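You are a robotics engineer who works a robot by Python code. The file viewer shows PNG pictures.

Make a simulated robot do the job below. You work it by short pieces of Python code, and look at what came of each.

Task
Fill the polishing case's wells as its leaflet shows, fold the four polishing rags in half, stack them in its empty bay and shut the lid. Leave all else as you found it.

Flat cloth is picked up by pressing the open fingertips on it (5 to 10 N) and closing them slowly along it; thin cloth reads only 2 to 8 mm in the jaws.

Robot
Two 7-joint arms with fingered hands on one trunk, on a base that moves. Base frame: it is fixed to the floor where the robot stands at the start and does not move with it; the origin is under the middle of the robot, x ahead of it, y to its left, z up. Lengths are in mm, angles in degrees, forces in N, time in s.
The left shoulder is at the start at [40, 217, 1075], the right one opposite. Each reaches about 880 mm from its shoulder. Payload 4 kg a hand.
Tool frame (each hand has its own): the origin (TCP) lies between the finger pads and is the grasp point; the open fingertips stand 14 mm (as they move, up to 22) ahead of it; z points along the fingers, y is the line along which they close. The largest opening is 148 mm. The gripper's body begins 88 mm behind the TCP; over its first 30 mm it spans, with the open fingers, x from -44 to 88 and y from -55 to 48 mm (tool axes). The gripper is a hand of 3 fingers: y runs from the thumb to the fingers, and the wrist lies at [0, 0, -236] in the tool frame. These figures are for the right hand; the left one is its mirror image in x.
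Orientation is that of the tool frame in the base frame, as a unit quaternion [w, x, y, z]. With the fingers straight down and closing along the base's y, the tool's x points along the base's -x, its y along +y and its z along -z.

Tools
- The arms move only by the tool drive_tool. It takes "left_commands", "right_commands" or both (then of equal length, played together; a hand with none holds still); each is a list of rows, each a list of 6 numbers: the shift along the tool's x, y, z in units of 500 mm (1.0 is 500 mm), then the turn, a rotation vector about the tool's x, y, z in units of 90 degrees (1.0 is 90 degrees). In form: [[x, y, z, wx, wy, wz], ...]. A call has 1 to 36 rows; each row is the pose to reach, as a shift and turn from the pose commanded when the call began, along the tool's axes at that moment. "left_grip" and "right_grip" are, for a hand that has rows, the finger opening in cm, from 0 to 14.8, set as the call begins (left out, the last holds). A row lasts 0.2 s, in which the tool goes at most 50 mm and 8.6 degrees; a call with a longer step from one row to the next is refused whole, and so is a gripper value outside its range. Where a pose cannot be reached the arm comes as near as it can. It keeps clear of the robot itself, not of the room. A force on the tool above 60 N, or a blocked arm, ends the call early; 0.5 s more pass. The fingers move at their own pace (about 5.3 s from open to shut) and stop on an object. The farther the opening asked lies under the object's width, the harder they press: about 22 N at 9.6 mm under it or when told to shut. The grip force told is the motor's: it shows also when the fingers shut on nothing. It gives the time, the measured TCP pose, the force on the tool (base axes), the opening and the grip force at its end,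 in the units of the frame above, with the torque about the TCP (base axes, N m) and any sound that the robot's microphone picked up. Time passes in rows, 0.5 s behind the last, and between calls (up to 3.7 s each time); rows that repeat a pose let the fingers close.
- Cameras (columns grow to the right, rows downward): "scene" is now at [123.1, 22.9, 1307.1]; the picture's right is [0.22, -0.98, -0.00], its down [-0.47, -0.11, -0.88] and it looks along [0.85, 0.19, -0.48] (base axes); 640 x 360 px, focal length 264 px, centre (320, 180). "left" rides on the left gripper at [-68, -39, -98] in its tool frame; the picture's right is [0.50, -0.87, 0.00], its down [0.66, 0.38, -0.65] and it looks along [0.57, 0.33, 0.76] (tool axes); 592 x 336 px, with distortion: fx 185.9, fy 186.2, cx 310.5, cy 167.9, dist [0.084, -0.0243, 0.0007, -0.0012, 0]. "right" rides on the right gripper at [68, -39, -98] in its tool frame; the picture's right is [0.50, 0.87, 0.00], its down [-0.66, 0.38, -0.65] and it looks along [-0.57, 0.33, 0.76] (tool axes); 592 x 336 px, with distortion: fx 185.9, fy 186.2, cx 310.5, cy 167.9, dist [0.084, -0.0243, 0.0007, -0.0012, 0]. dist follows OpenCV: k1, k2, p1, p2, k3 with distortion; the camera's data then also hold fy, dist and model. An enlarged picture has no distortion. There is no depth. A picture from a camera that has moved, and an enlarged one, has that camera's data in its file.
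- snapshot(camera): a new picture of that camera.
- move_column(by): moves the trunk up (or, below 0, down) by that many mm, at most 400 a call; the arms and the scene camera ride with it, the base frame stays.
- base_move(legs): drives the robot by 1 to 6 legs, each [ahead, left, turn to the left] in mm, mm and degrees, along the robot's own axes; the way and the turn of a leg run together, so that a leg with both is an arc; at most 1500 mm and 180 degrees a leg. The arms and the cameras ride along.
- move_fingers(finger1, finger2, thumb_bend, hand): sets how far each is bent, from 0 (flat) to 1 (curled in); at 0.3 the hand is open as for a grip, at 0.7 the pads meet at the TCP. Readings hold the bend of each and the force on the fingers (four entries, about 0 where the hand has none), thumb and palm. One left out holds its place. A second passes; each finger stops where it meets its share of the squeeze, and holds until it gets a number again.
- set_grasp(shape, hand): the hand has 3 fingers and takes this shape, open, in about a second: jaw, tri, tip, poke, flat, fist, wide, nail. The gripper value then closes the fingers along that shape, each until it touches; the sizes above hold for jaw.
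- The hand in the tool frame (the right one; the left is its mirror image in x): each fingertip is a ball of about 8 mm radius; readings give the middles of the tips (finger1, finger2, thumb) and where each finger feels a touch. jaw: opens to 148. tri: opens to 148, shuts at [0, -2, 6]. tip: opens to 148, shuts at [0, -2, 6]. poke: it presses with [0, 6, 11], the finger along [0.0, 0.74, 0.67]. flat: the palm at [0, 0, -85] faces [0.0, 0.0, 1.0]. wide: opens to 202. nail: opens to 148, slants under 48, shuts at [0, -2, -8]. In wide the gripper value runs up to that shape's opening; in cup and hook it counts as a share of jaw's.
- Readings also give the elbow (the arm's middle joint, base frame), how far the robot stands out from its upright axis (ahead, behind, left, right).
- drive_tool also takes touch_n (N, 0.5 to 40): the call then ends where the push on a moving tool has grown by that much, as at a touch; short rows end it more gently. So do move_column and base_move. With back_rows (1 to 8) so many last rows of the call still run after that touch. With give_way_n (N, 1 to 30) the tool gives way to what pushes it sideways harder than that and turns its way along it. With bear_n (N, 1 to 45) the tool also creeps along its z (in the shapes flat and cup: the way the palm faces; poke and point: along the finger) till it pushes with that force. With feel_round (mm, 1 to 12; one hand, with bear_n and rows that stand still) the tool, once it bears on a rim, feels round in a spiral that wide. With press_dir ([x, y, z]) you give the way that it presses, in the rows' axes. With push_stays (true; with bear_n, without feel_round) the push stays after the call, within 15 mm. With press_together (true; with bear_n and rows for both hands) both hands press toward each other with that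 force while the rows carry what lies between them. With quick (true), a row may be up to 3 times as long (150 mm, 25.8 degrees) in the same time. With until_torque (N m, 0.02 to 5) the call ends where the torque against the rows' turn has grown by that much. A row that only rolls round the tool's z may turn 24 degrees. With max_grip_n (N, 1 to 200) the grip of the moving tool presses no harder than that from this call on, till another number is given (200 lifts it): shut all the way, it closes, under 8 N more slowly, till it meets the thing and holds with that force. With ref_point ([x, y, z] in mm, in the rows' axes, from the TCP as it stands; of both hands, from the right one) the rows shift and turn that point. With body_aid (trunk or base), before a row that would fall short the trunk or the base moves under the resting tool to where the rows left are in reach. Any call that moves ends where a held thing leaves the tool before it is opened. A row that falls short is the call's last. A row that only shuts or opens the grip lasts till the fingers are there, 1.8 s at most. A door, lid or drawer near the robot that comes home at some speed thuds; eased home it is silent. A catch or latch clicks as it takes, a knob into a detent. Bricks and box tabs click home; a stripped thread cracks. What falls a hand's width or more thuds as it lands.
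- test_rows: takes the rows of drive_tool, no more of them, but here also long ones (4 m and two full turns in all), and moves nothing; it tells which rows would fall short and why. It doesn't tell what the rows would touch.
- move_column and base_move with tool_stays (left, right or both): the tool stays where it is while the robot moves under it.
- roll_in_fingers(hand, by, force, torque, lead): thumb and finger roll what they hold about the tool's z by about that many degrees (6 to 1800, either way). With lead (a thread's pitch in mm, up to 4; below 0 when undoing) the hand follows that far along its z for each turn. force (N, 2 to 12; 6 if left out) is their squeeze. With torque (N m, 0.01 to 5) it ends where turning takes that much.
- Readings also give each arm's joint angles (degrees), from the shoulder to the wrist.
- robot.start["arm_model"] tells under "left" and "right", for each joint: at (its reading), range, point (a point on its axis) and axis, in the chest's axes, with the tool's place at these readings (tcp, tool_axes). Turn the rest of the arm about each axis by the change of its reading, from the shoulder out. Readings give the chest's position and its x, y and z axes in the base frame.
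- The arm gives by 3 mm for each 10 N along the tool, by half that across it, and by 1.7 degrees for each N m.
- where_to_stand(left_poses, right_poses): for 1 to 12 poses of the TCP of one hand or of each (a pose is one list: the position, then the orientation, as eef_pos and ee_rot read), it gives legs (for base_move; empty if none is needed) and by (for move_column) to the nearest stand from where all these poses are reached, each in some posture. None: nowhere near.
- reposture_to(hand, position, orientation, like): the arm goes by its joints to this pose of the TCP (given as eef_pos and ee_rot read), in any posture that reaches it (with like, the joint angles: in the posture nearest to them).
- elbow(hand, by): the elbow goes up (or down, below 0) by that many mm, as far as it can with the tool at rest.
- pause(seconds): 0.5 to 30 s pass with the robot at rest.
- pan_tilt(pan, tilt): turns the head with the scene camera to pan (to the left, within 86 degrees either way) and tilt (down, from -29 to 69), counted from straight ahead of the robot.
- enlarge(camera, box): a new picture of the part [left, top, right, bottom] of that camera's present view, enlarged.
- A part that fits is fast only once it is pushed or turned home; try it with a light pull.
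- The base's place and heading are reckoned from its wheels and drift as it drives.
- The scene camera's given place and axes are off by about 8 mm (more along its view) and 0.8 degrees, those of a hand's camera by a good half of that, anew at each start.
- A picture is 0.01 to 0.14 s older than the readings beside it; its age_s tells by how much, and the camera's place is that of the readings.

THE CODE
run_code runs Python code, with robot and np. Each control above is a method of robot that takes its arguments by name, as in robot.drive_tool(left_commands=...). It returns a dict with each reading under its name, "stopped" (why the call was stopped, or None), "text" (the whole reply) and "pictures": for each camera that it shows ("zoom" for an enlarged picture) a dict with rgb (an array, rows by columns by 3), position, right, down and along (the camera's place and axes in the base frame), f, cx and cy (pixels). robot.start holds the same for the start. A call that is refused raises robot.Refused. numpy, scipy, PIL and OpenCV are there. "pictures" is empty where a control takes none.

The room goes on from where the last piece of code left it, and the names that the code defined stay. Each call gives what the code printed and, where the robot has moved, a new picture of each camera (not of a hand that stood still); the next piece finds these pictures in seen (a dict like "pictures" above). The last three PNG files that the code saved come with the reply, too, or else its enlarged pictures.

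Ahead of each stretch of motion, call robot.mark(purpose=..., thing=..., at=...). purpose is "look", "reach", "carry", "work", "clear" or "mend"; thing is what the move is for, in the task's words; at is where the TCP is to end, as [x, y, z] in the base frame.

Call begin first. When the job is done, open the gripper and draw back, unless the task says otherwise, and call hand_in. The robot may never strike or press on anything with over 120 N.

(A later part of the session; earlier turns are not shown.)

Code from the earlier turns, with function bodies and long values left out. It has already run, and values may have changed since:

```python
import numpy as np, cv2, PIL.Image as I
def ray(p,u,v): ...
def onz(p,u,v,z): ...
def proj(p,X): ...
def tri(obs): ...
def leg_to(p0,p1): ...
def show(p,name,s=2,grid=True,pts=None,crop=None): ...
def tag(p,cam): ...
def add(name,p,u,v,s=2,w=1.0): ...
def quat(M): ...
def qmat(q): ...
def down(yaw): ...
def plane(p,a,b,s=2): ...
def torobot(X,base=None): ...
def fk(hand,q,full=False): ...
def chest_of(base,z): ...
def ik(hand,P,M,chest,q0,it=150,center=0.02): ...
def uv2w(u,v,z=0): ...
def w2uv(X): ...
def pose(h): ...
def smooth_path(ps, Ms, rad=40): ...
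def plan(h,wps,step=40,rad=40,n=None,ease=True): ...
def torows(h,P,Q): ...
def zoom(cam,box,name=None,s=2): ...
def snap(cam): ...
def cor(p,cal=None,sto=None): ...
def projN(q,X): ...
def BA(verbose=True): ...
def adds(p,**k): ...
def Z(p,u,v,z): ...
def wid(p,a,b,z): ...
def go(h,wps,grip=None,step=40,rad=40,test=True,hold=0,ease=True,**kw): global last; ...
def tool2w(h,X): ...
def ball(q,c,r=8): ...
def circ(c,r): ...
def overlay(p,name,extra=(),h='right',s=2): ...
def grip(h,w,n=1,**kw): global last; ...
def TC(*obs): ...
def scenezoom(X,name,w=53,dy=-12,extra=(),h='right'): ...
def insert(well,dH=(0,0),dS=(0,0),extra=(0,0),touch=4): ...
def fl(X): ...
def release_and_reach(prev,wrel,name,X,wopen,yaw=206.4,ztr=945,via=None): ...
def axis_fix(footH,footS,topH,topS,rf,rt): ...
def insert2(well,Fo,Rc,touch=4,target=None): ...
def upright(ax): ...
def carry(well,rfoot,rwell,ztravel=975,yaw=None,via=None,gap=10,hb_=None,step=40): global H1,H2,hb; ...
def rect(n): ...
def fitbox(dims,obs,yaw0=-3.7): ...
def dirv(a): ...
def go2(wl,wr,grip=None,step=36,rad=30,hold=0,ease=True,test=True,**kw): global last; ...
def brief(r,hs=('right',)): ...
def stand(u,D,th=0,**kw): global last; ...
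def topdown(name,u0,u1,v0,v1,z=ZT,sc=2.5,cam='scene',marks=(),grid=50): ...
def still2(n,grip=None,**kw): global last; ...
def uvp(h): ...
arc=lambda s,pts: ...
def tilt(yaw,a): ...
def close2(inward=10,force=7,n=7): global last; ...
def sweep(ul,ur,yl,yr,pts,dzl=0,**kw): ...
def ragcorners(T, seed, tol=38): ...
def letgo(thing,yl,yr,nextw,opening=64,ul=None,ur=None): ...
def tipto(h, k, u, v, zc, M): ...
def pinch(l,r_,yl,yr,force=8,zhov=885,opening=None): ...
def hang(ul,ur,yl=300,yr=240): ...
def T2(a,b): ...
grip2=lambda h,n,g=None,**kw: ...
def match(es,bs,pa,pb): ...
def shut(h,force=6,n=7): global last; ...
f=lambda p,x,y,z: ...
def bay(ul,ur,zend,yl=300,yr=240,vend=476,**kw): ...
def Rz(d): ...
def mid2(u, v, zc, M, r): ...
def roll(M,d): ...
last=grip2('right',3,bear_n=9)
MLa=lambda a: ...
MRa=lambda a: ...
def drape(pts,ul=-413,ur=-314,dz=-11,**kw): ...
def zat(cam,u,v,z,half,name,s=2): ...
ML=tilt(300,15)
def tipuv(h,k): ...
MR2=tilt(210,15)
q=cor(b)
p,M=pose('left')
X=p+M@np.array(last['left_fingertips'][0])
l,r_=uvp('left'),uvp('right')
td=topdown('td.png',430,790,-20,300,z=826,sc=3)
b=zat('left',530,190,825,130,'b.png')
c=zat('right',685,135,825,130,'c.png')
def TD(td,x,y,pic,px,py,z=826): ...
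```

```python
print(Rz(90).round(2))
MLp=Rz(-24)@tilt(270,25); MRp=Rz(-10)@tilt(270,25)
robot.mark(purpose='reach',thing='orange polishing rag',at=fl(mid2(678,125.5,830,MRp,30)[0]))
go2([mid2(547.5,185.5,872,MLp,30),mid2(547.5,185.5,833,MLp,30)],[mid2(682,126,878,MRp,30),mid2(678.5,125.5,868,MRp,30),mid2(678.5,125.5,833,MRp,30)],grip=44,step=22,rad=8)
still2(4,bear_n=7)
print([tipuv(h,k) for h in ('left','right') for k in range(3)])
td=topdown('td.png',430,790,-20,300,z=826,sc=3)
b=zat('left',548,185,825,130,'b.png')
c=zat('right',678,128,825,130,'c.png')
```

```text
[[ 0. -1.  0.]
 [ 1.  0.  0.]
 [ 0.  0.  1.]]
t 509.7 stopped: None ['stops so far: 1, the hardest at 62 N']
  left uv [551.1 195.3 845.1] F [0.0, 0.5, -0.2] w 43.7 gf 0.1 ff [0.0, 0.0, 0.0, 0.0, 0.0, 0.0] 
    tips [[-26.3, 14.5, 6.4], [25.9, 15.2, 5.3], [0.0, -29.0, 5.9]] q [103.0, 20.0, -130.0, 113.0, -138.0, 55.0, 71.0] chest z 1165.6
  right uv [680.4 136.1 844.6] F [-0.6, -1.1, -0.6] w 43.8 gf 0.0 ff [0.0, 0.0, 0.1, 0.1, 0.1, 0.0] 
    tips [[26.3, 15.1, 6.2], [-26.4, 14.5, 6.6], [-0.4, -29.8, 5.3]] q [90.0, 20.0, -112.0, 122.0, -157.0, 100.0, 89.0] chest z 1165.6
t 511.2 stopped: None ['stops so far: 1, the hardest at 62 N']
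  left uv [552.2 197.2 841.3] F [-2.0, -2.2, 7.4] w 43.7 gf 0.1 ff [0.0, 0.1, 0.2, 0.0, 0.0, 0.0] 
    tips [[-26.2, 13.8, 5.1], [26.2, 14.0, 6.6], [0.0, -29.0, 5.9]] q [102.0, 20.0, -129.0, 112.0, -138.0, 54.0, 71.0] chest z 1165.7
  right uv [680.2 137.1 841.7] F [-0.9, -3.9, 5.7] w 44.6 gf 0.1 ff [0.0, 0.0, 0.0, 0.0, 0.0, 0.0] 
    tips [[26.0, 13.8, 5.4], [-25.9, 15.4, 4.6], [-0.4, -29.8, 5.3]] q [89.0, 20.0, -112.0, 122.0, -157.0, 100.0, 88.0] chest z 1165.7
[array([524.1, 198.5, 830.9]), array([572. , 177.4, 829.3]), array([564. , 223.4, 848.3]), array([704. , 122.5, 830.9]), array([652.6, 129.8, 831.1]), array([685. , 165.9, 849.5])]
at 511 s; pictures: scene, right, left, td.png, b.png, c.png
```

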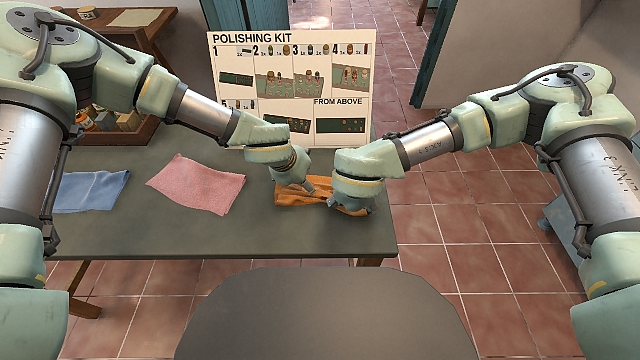

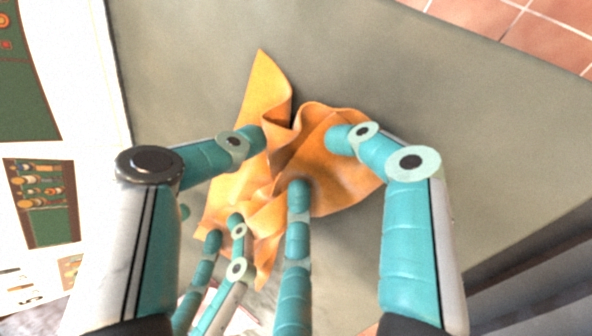

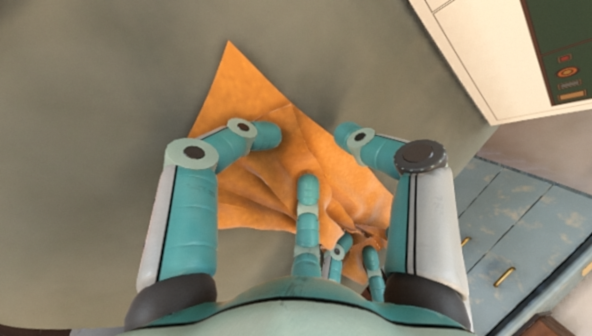

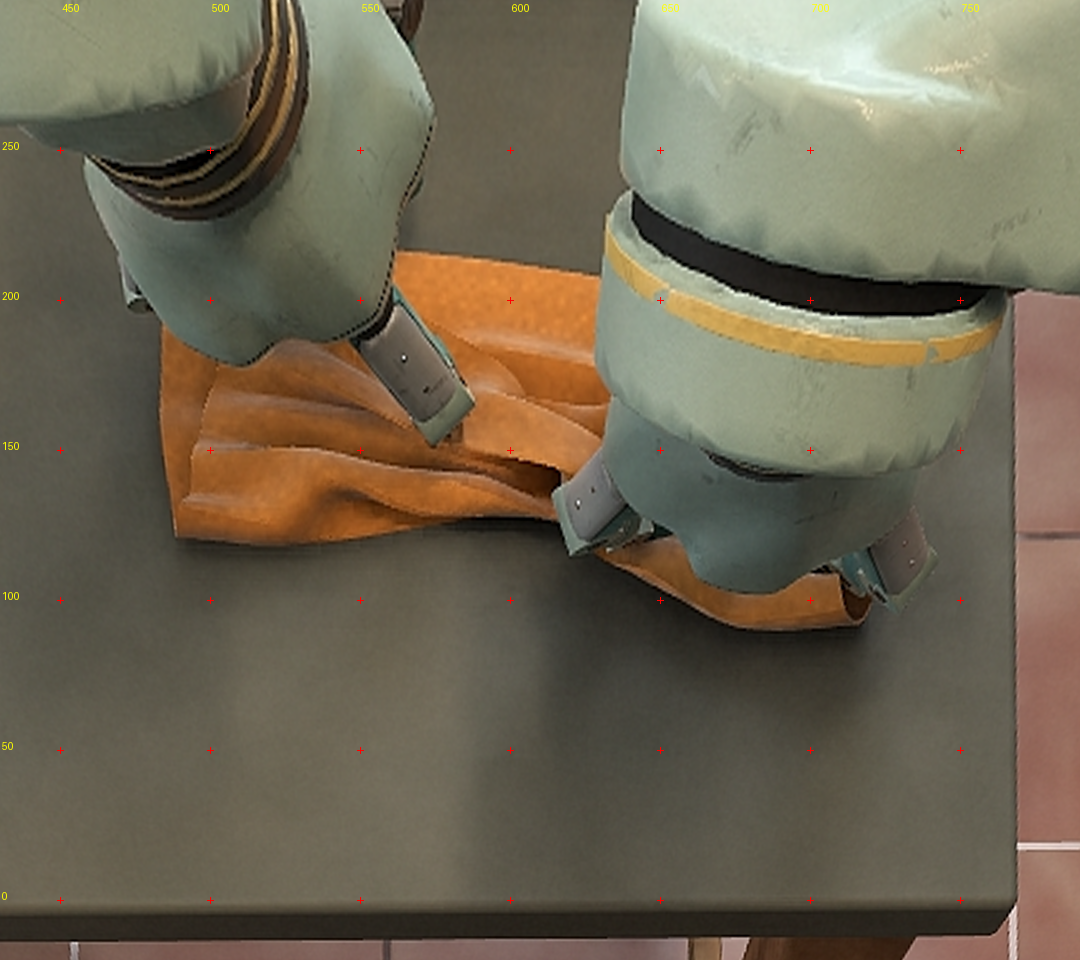

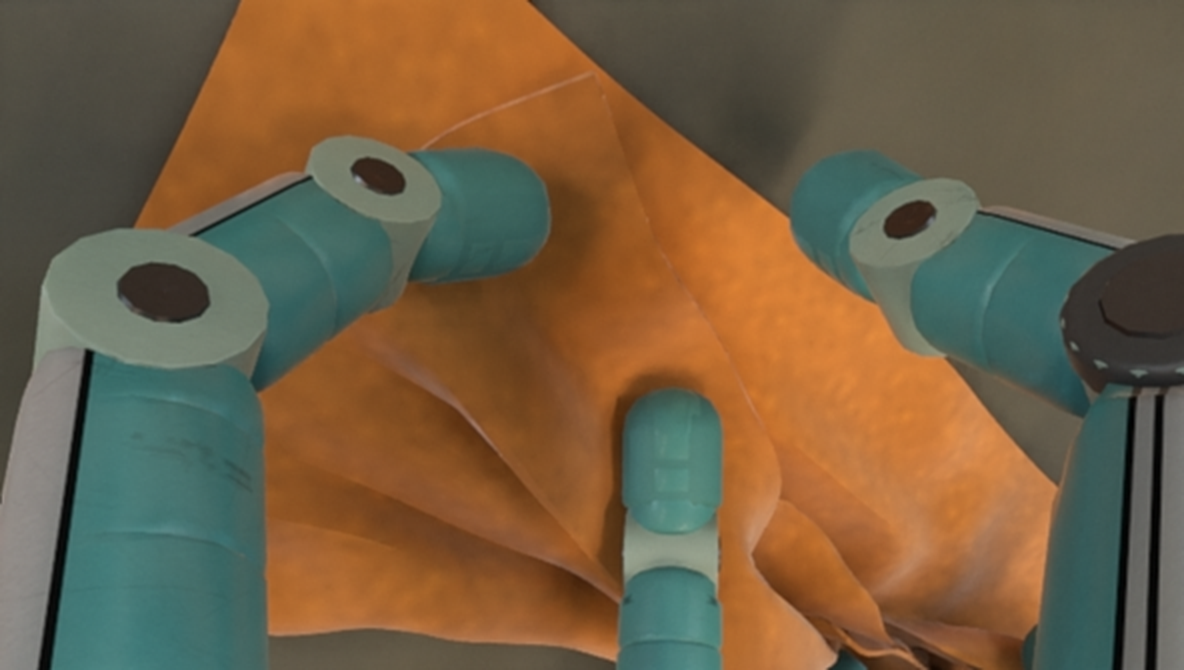

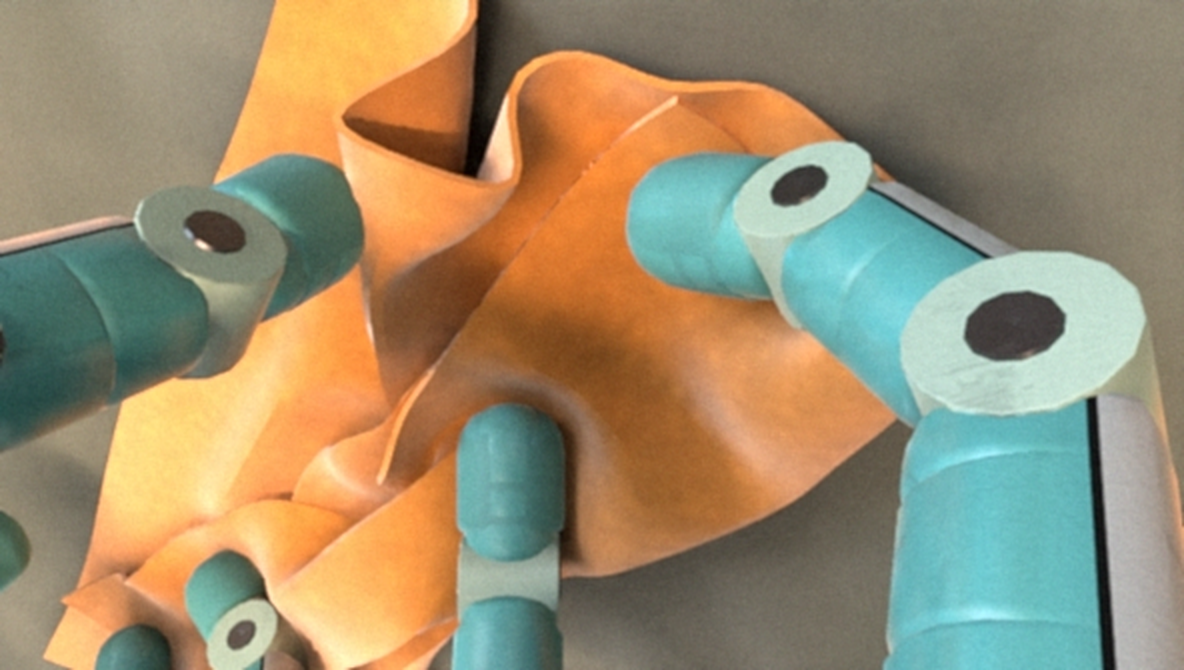

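```python
robot.mark(purpose='work',thing='orange polishing rag',at=fl(last['right_eef_pos']))
ys=[0.5,1.8,3.2,4.6,6,7.4,8.8,10,10.3,10.3,10.3]
rows=[[0,y/500,0,0,0,0] for y in ys]
last=robot.drive_tool(left_commands=rows,right_commands=rows,left_grip=0,right_grip=0,max_grip_n=20); brief(last,('left','right'))
print([tipuv(h,k) for h in ('left','right') for k in range(3)])
b=zat('left',548,185,830,100,'b.png')
c=zat('right',678,128,830,100,'c.png')
```

```text
t 515.6 stopped: None ['stops so far: 1, the hardest at 62 N']
  left uv [550.1 191.2 836.8] F [1.0, 3.1, 6.1] w 0.0 gf 20.0 ff [0.0, 0.0, 0.0, 0.1, 0.0, 0.1] 
    tips [[-6.9, 4.1, 3.9], [8.0, 2.8, 4.9], [0.0, -2.2, 6.1]] q [102.0, 21.0, -130.0, 114.0, -141.0, 56.0, 72.0] chest z 1165.7
  right uv [678.8 132.2 839.3] F [1.1, 4.0, 7.9] w 0.0 gf 20.3 ff [0.0, 0.0, 0.1, 0.1, 0.1, 0.0] 
    tips [[9.0, 5.9, 5.6], [-8.4, 5.0, 6.8], [0.2, -6.2, 7.0]] q [89.0, 19.0, -112.0, 123.0, -158.0, 101.0, 90.0] chest z 1165.7
[array([542.9, 192.2, 831.5]), array([557.2, 187.5, 831.1]), array([552. , 195.4, 832.2]), array([687.1, 127.7, 831.6]), array([670.2, 132.1, 831.1]), array([680.5, 140.6, 835.7])]
at 516 s; pictures: scene, right, left, b.png, c.png
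```

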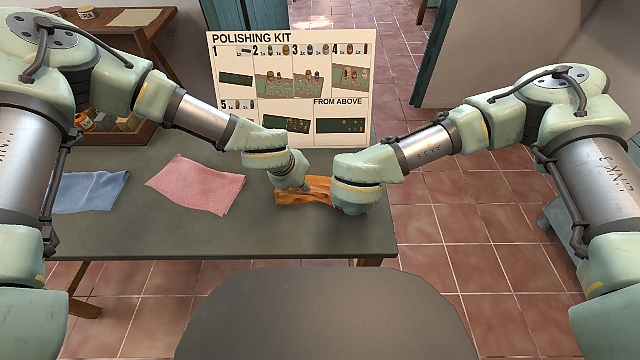

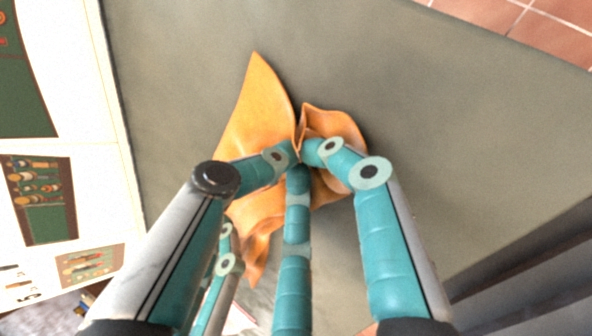

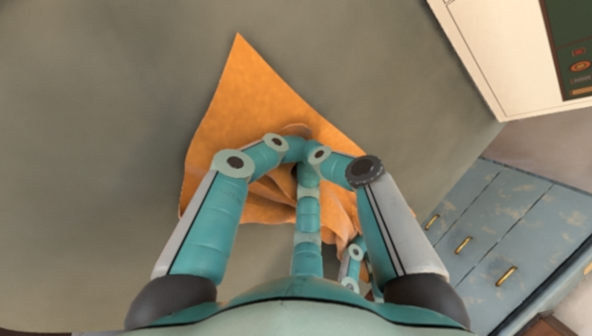

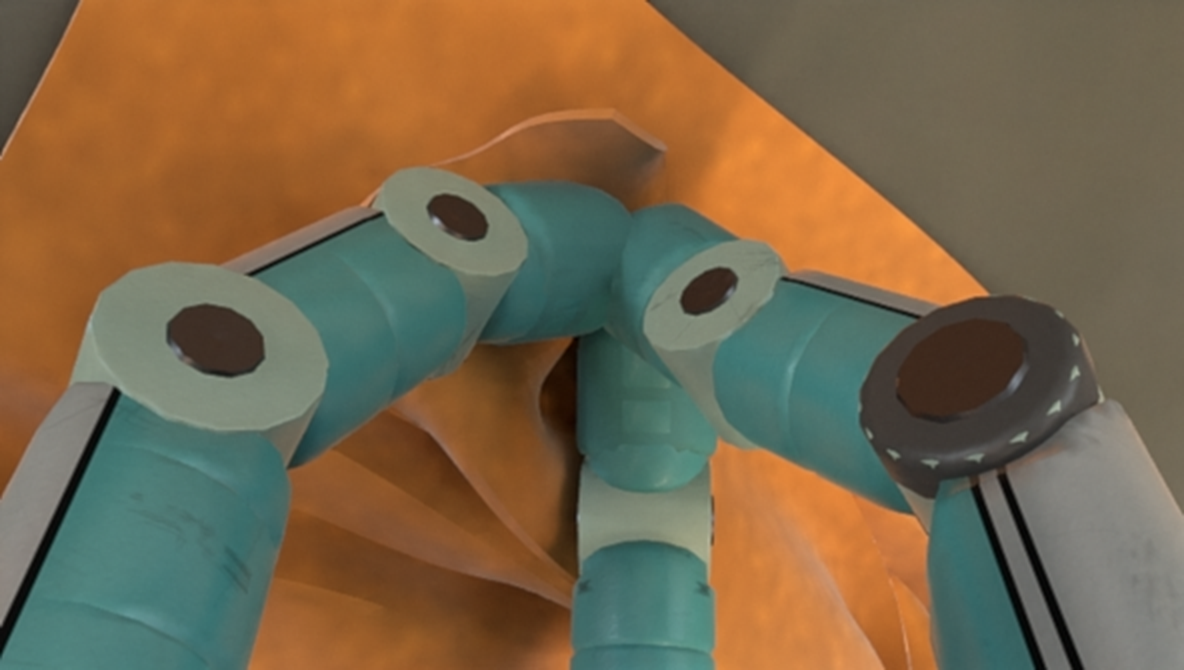

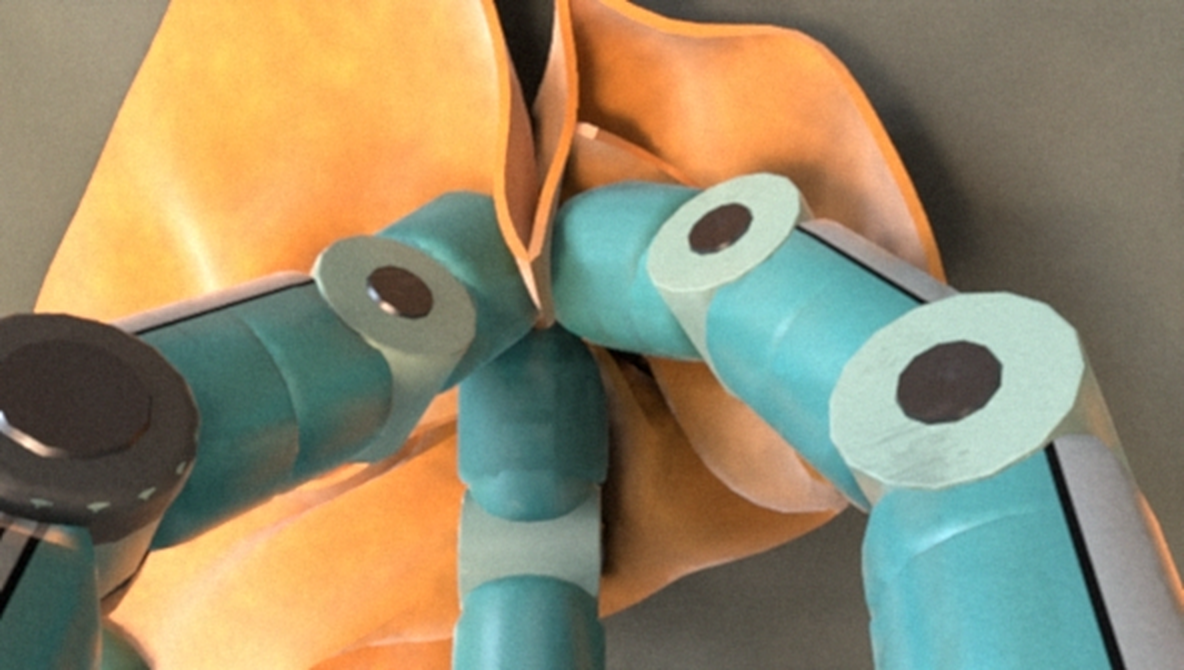

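```python
robot.mark(purpose='work',thing='orange polishing rag',at=fl(np.array(last['right_eef_pos'])+[0,0,25]))
l,r_=uvp('left'),uvp('right')
go2([uv2w(l[0],l[1],l[2]+25)],[uv2w(r_[0],r_[1],r_[2]+25)],step=9)
b=zat('left',548,185,840,110,'b.png')
c=zat('right',678,128,840,110,'c.png')
a=zat('scene',610,160,830,65,'a.png')
```

```text
t 517.1 stopped: None ['stops so far: 1, the hardest at 62 N']
  left uv [549.  190.  859.3] F [-0.5, 0.4, -1.1] w 0.0 gf 3.2 ff [0.1, 0.0, 0.1, 0.1, 0.1, 0.0] 
    tips [[-7.6, 5.6, 4.9], [8.4, 4.4, 4.5], [0.1, -1.8, 5.8]] q [105.0, 21.0, -128.0, 115.0, -138.0, 56.0, 70.0] chest z 1165.6
  right uv [679.3 129.6 859.6] F [-0.5, -0.6, -1.5] w 0.0 gf 20.2 ff [0.0, 0.1, 0.0, 0.1, 0.0, 0.1] 
    tips [[9.0, 5.9, 5.6], [-8.8, 5.6, 7.1], [0.2, -6.2, 7.0]] q [91.0, 20.0, -111.0, 124.0, -155.0, 102.0, 89.0] chest z 1165.6
at 517 s; pictures: scene, right, left, b.png, c.png, a.png
```

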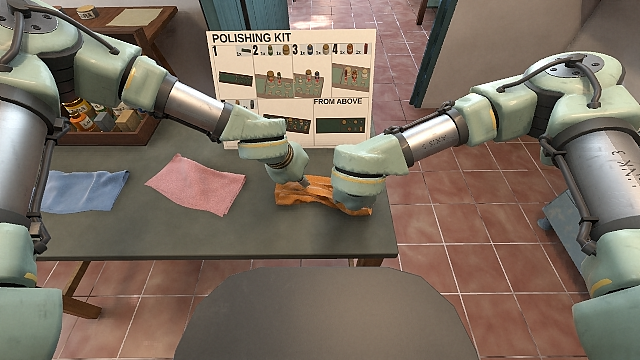

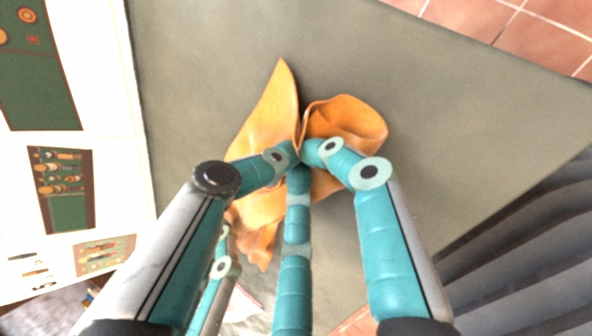

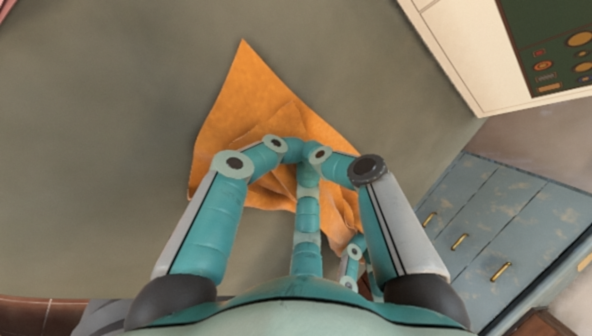

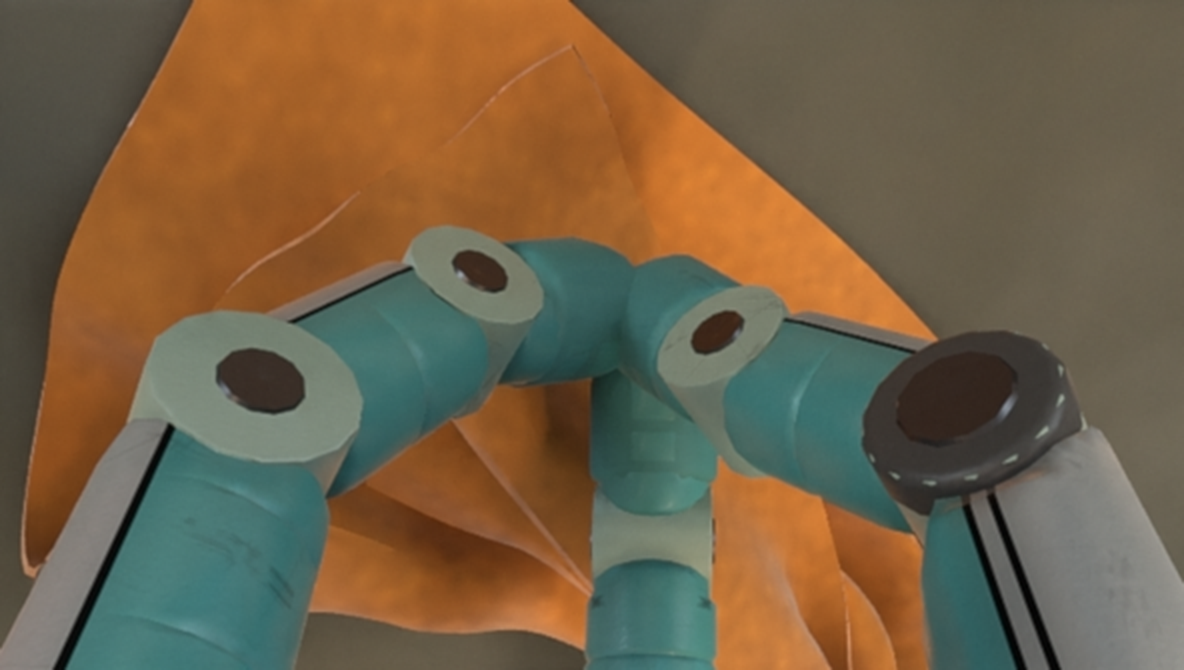

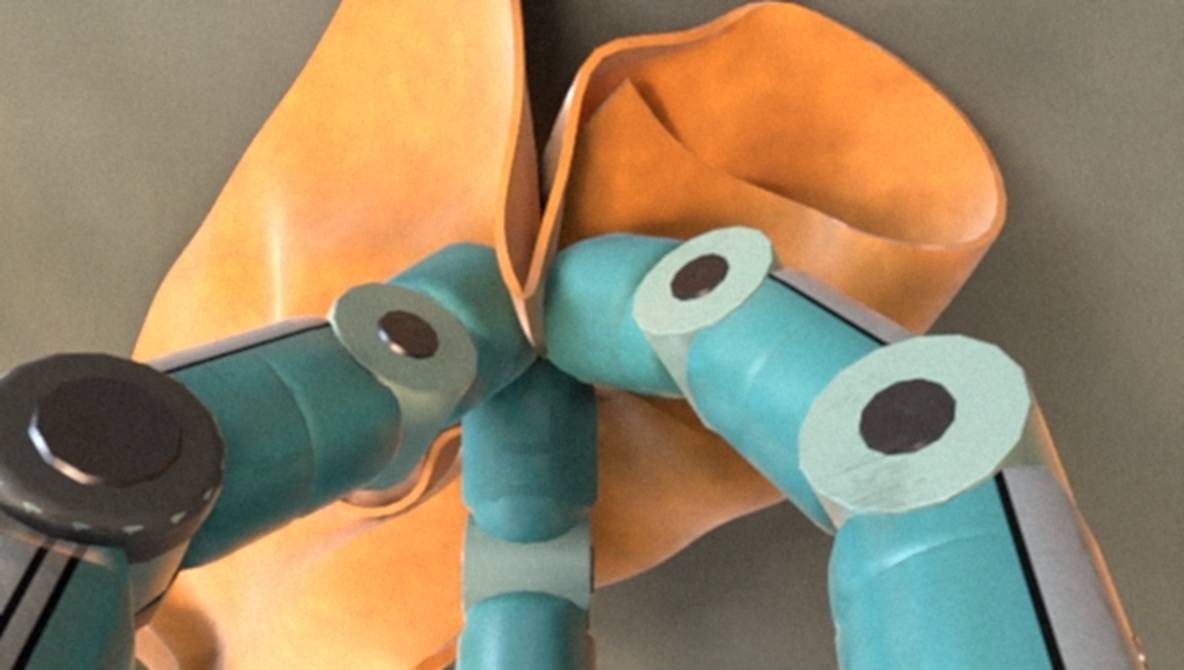

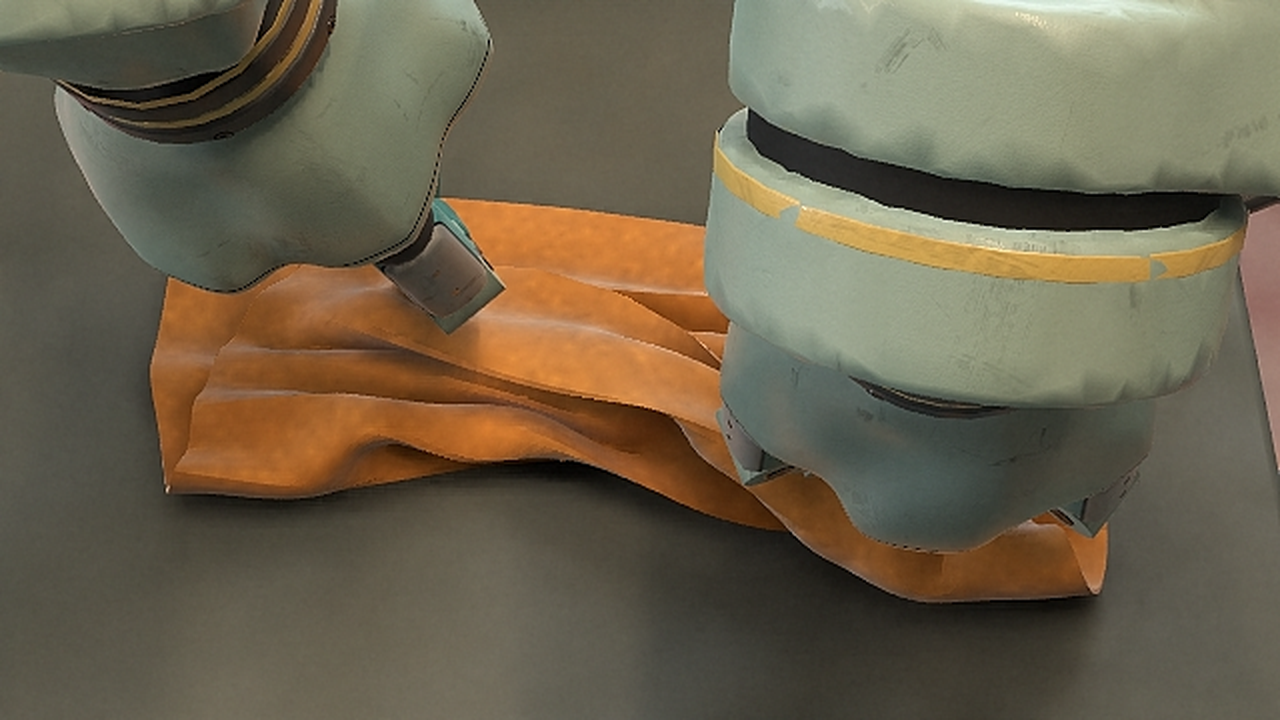

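```python
for x,y in [(573,46),(460,130),(358,195),(225,295),(620,150),(640,215),(28,572)]: print('L',(x,y),f(b,x,y,824))
pl=snap('left'); pr=snap('right')
print('base L corner',f(pl,244,39,820),' base R corner',f(pr,282,58,820),'top R corner',f(c,628,80,826),f(c,628,80,840))
td=topdown('td.png',430,790,-20,300,z=822,sc=3)
```

```text
L (573, 46) [531.4 218.6 824. ]
L (460, 130) [522.9 200.5 824. ]
L (358, 195) [514.6 185.7 824. ]
L (225, 295) [504.8 164.7 824. ]
L (620, 150) [545.4 209.5 824. ]
L (640, 215) [553.7 202.5 824. ]
L (28, 572) [497.5 114.  824. ]
base L corner [437.3 205.4 820. ]  base R corner [692.6 309.7 820. ] top R corner [706.6 140.  826. ] [711.  136.3 840. ]
at 517 s; pictures: td.png
```

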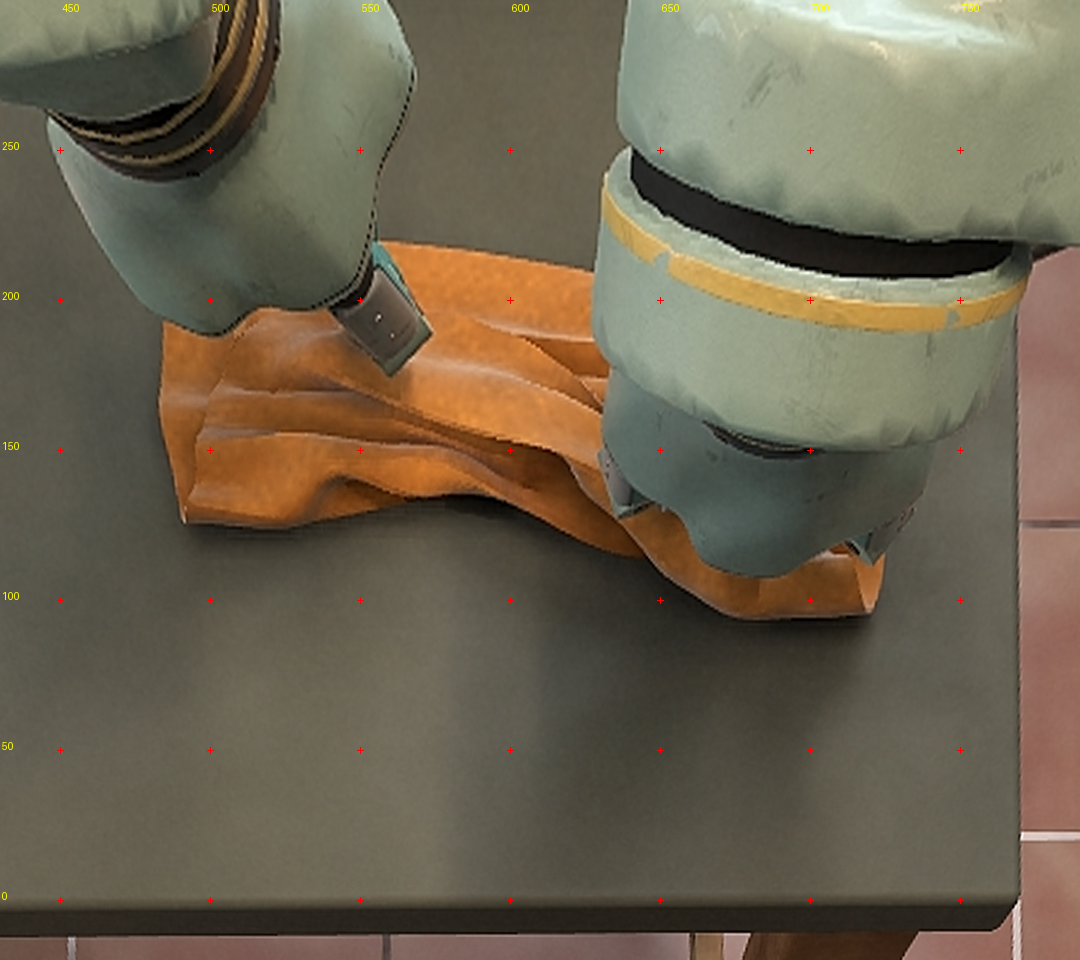

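```python
robot.mark(purpose='mend',thing='orange polishing rag',at=fl(uv2w(560,150,838)))
Ml=tilt(270,10); Mr=Rz(-10)@tilt(270,10)
go2([(uv2w(540,198,852),Ml),(uv2w(539,197,836.5),Ml)],[(uv2w(694,160,858),Mr)],step=12,rad=5)
go2([uv2w(562,146,836.5),(uv2w(556,150,870),Ml),(uv2w(520,190,895),tilt(300,0))],[uv2w(703,178,856),uv2w(704,180,856),uv2w(705,182,856)],step=12,rad=5)
last=grip2('left',1,50); brief(last,('left','right'))
td=topdown('td.png',430,790,-20,300,z=822,sc=3)
b=zat('left',520,190,822,140,'b.png')
c=zat('right',703,180,840,140,'c.png')
```

```text
t 519.2 stopped: None ['stops so far: 1, the hardest at 62 N']
  left uv [539.2 196.  838.7] F [-1.0, -2.2, 7.9] w 0.0 gf 7.7 ff [0.0, 0.1, 0.0, 0.0, 0.0, 0.0] 
    tips [[-4.6, 1.9, 8.4], [5.9, 2.9, 7.9], [-0.2, -10.0, 6.6]] q [102.0, 16.0, -126.0, 99.0, -112.0, 64.0, 67.0] chest z 1167.0
  right uv [693.4 159.4 858.5] F [-0.8, -0.6, -0.8] w 0.0 gf 19.9 ff [0.0, 0.0, 0.0, 0.0, 0.0, 0.0] 
    tips [[8.3, 6.2, 5.3], [-8.8, 5.6, 7.1], [0.2, -6.2, 7.0]] q [89.0, 25.0, -104.0, 109.0, -134.0, 94.0, 69.0] chest z 1167.0
t 522.7 stopped: None ['stops so far: 1, the hardest at 62 N']
  left uv [519.7 191.  892.7] F [0.1, -0.1, 0.0] w 0.0 gf 3.7 ff [0.0, 0.0, 0.0, 0.1, 0.0, 0.1] 
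    tips [[-8.1, 3.0, 6.8], [7.0, 3.0, 6.8], [0.2, -8.9, 5.8]] q [106.0, 20.0, -121.0, 95.0, -98.0, 76.0, 77.0] chest z 1165.0
  right uv [705.6 183.2 855.8] F [-0.9, -0.6, -0.8] w 0.0 gf 19.9 ff [0.1, 0.0, 0.0, 0.0, 0.1, 0.0] 
    tips [[8.3, 6.2, 5.3], [-7.4, 5.9, 6.4], [0.2, -6.2, 7.0]] q [90.0, 26.0, -103.0, 105.0, -132.0, 92.0, 65.0] chest z 1165.0
t 524.0 stopped: None ['stops so far: 1, the hardest at 62 N']
  left uv [520.  191.  892.3] F [0.0, -0.2, -0.1] w 51.4 gf 0.1 ff [0.1, 0.0, 0.0, 0.0, 0.1, 0.0] 
    tips [[-28.7, 17.2, 5.7], [29.0, 16.1, 6.3], [-0.3, -33.3, 6.2]] q [106.0, 20.0, -121.0, 95.0, -98.0, 76.0, 77.0] chest z 1165.0
  right uv [705.4 183.2 855.9] F [-0.9, -0.6, -0.7] w 0.0 gf 20.4 ff [0.0, 0.1, 0.0, 0.0, 0.0, 0.1] 
    tips [[8.3, 6.2, 5.3], [-7.4, 5.9, 6.4], [0.2, -6.2, 7.0]] q [90.0, 26.0, -103.0, 105.0, -132.0, 92.0, 65.0] chest z 1165.0
at 524 s; pictures: scene, right, left, td.png, b.png, c.png
```

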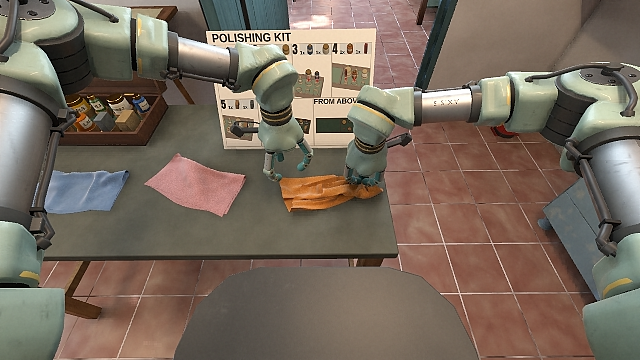

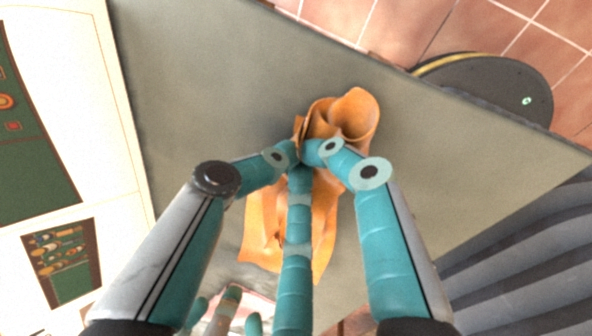

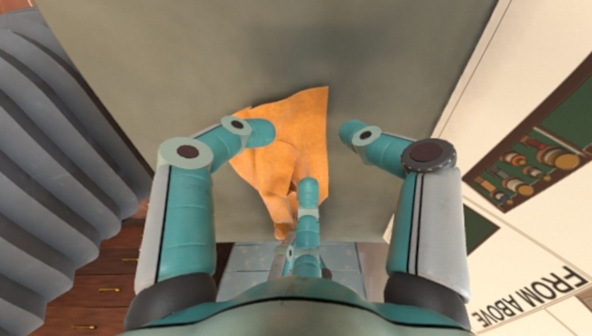

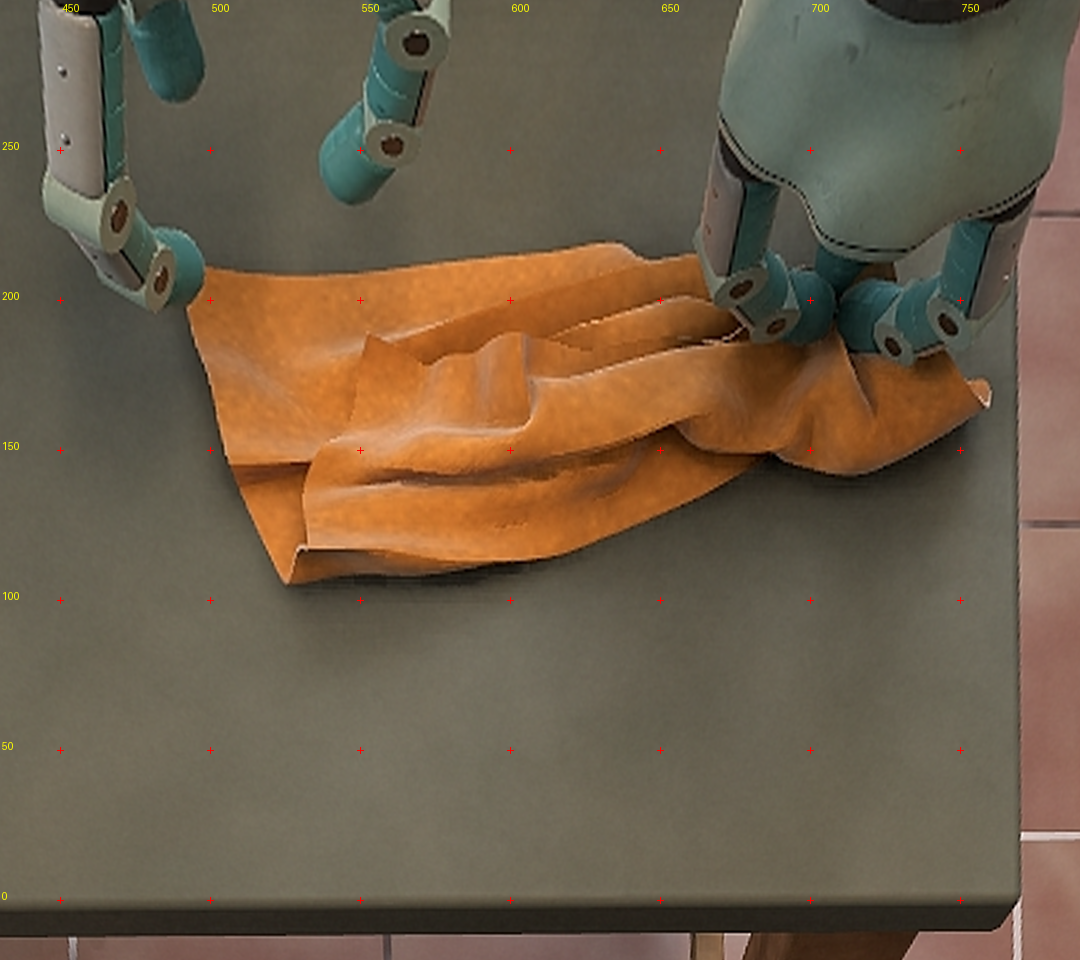

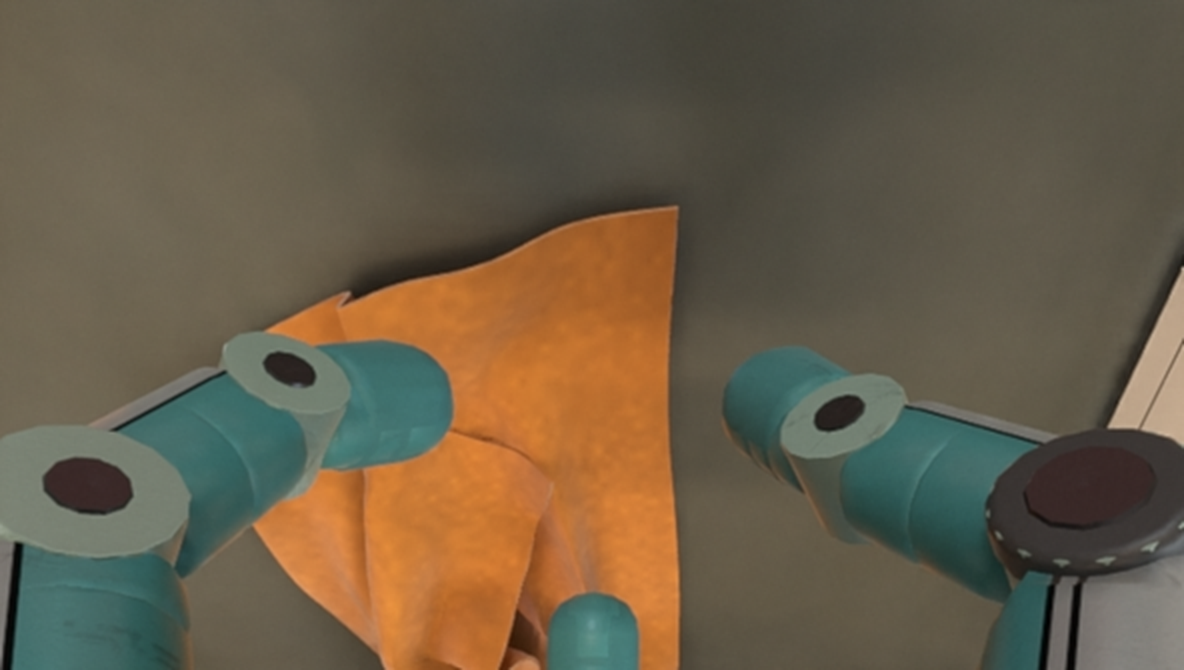

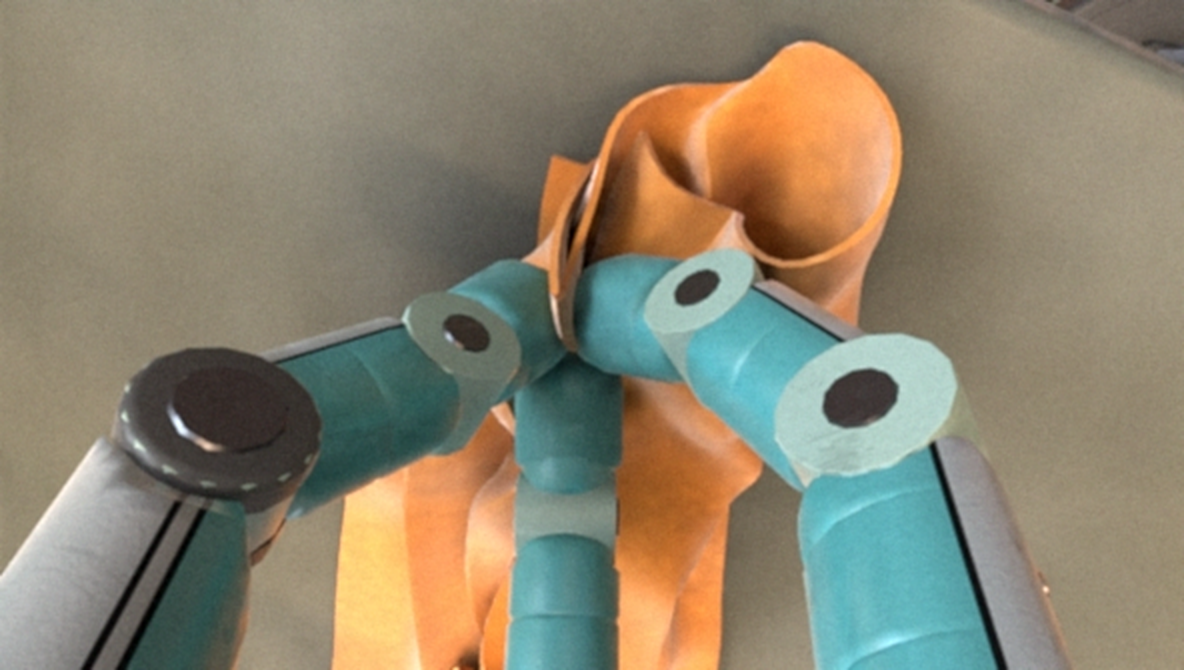

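```python
print('top corner',TD(td,370,334,b,553,485,z=822)); print('ridge end',TD(td,228,463,b,345,297,z=822))
for x,y in [(678,206),(590,218),(520,245),(430,277),(670,330),(670,450),(678,600)]: print((x,y),f(b,x,y,821),f(b,x,y,828))
print(last['right_bend'],last['right_finger forces'])
```

```text
top corner (array([554.9, 180.5, 833.8]), 1.4)
ridge end (array([508.3, 139.1, 832.3]), 1.1)
(678, 206) [493.9 208.5 821. ] [491.7 207.8 828. ]
(590, 218) [496.4 190.3 821. ] [494.1 190.4 828. ]
(520, 245) [502.  175.3 821. ] [499.5 176.  828. ]
(430, 277) [509.  155.1 821. ] [506.2 156.7 828. ]
(670, 330) [521.2 208.4 821. ] [517.9 207.8 828. ]
(670, 450) [553.7 210.3 821. ] [549.1 209.6 828. ]
(678, 600) [606.7 215.7 821. ] [600.  214.8 828. ]
[0.69, 0.68, 0.7] [0.0, 0.1, 0.0, 0.0, 0.0, 0.1]
at 524 s; pictures: none, as the robot has not moved
```

```python
robot.mark(purpose='reach',thing='orange polishing rag',at=fl(uv2w(527,180,837)))
Ml=tilt(328,0)
go('left',[(uv2w(525,181,866),Ml),uv2w(527,180,839)],grip=46,step=20,rad=10)
last=grip2('left',5,bear_n=8); brief(last,('left',))
robot.mark(purpose='work',thing='orange polishing rag',at=fl(last['left_eef_pos']))
shut('left',8,9)
last=robot.move_fingers(finger2=0.56,hand='right'); brief(last,('left','right'))
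td=topdown('td.png',430,790,-20,300,z=822,sc=3)
b=zat('left',527,180,835,100,'b.png')
c=zat('right',703,180,845,100,'c.png')
```

```text
t 525.9 stopped: None ['stops so far: 1, the hardest at 62 N']
  left uv [526.6 179.9 839.1] F [-0.4, -0.2, 0.5] w 45.4 gf 0.2 ff [0.0, 0.0, 0.0, 0.0, 0.1, 0.1] 
    tips [[-26.3, 16.0, 5.8], [27.1, 16.2, 6.4], [-0.8, -31.1, 6.2]] q [100.0, 18.0, -122.0, 95.0, -102.0, 72.0, 110.0] chest z 1166.2
t 527.3 stopped: None ['stops so far: 1, the hardest at 62 N']
  left uv [527.1 180.4 835.5] F [-1.4, -1.5, 8.6] w 46.6 gf 0.1 ff [0.0, 0.0, 0.0, 0.1, 0.1, 0.0] 
    tips [[-27.1, 15.3, 6.0], [26.1, 14.3, 5.9], [-0.8, -31.1, 6.2]] q [99.0, 18.0, -122.0, 94.0, -102.0, 71.0, 110.0] chest z 1166.2
t 530.9 stopped: None ['stops so far: 1, the hardest at 62 N']
  left uv [527.  180.3 832.7] F [-1.6, -0.8, 8.3] w 14.1 gf 19.9 ff [0.0, 0.0, 0.1, 0.0, 0.0, 0.1] 
    tips [[-10.4, 7.3, 2.5], [8.5, 6.1, -0.3], [0.8, -4.7, 3.2]] q [99.0, 18.0, -122.0, 94.0, -103.0, 71.0, 111.0] chest z 1166.2
t 532.2 stopped: None ['stops so far: 1, the hardest at 62 N']
  left uv [527.  180.3 832.7] F [-1.9, -0.6, 8.4] w 14.1 gf 20.7 ff [0.0, 0.1, 0.0, 0.0, 0.0, 0.0] 
    tips [[-10.4, 7.3, 2.5], [8.5, 6.1, -0.3], [0.8, -4.7, 3.2]] q [99.0, 18.0, -122.0, 94.0, -103.0, 71.0, 111.0] chest z 1166.2
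  right uv [705.5 182.6 856. ] F [-0.3, -0.6, 0.0] w 0.0 gf 0.0 ff [0.0, 0.0, 0.0, 0.0, 0.0, 0.0] 
    tips [[5.9, 10.7, 6.1], [-27.8, 16.0, 5.7], [0.3, -2.8, 5.2]] q [89.0, 26.0, -104.0, 105.0, -132.0, 92.0, 65.0] chest z 1166.2
at 532 s; pictures: scene, left, td.png, b.png, c.png
```

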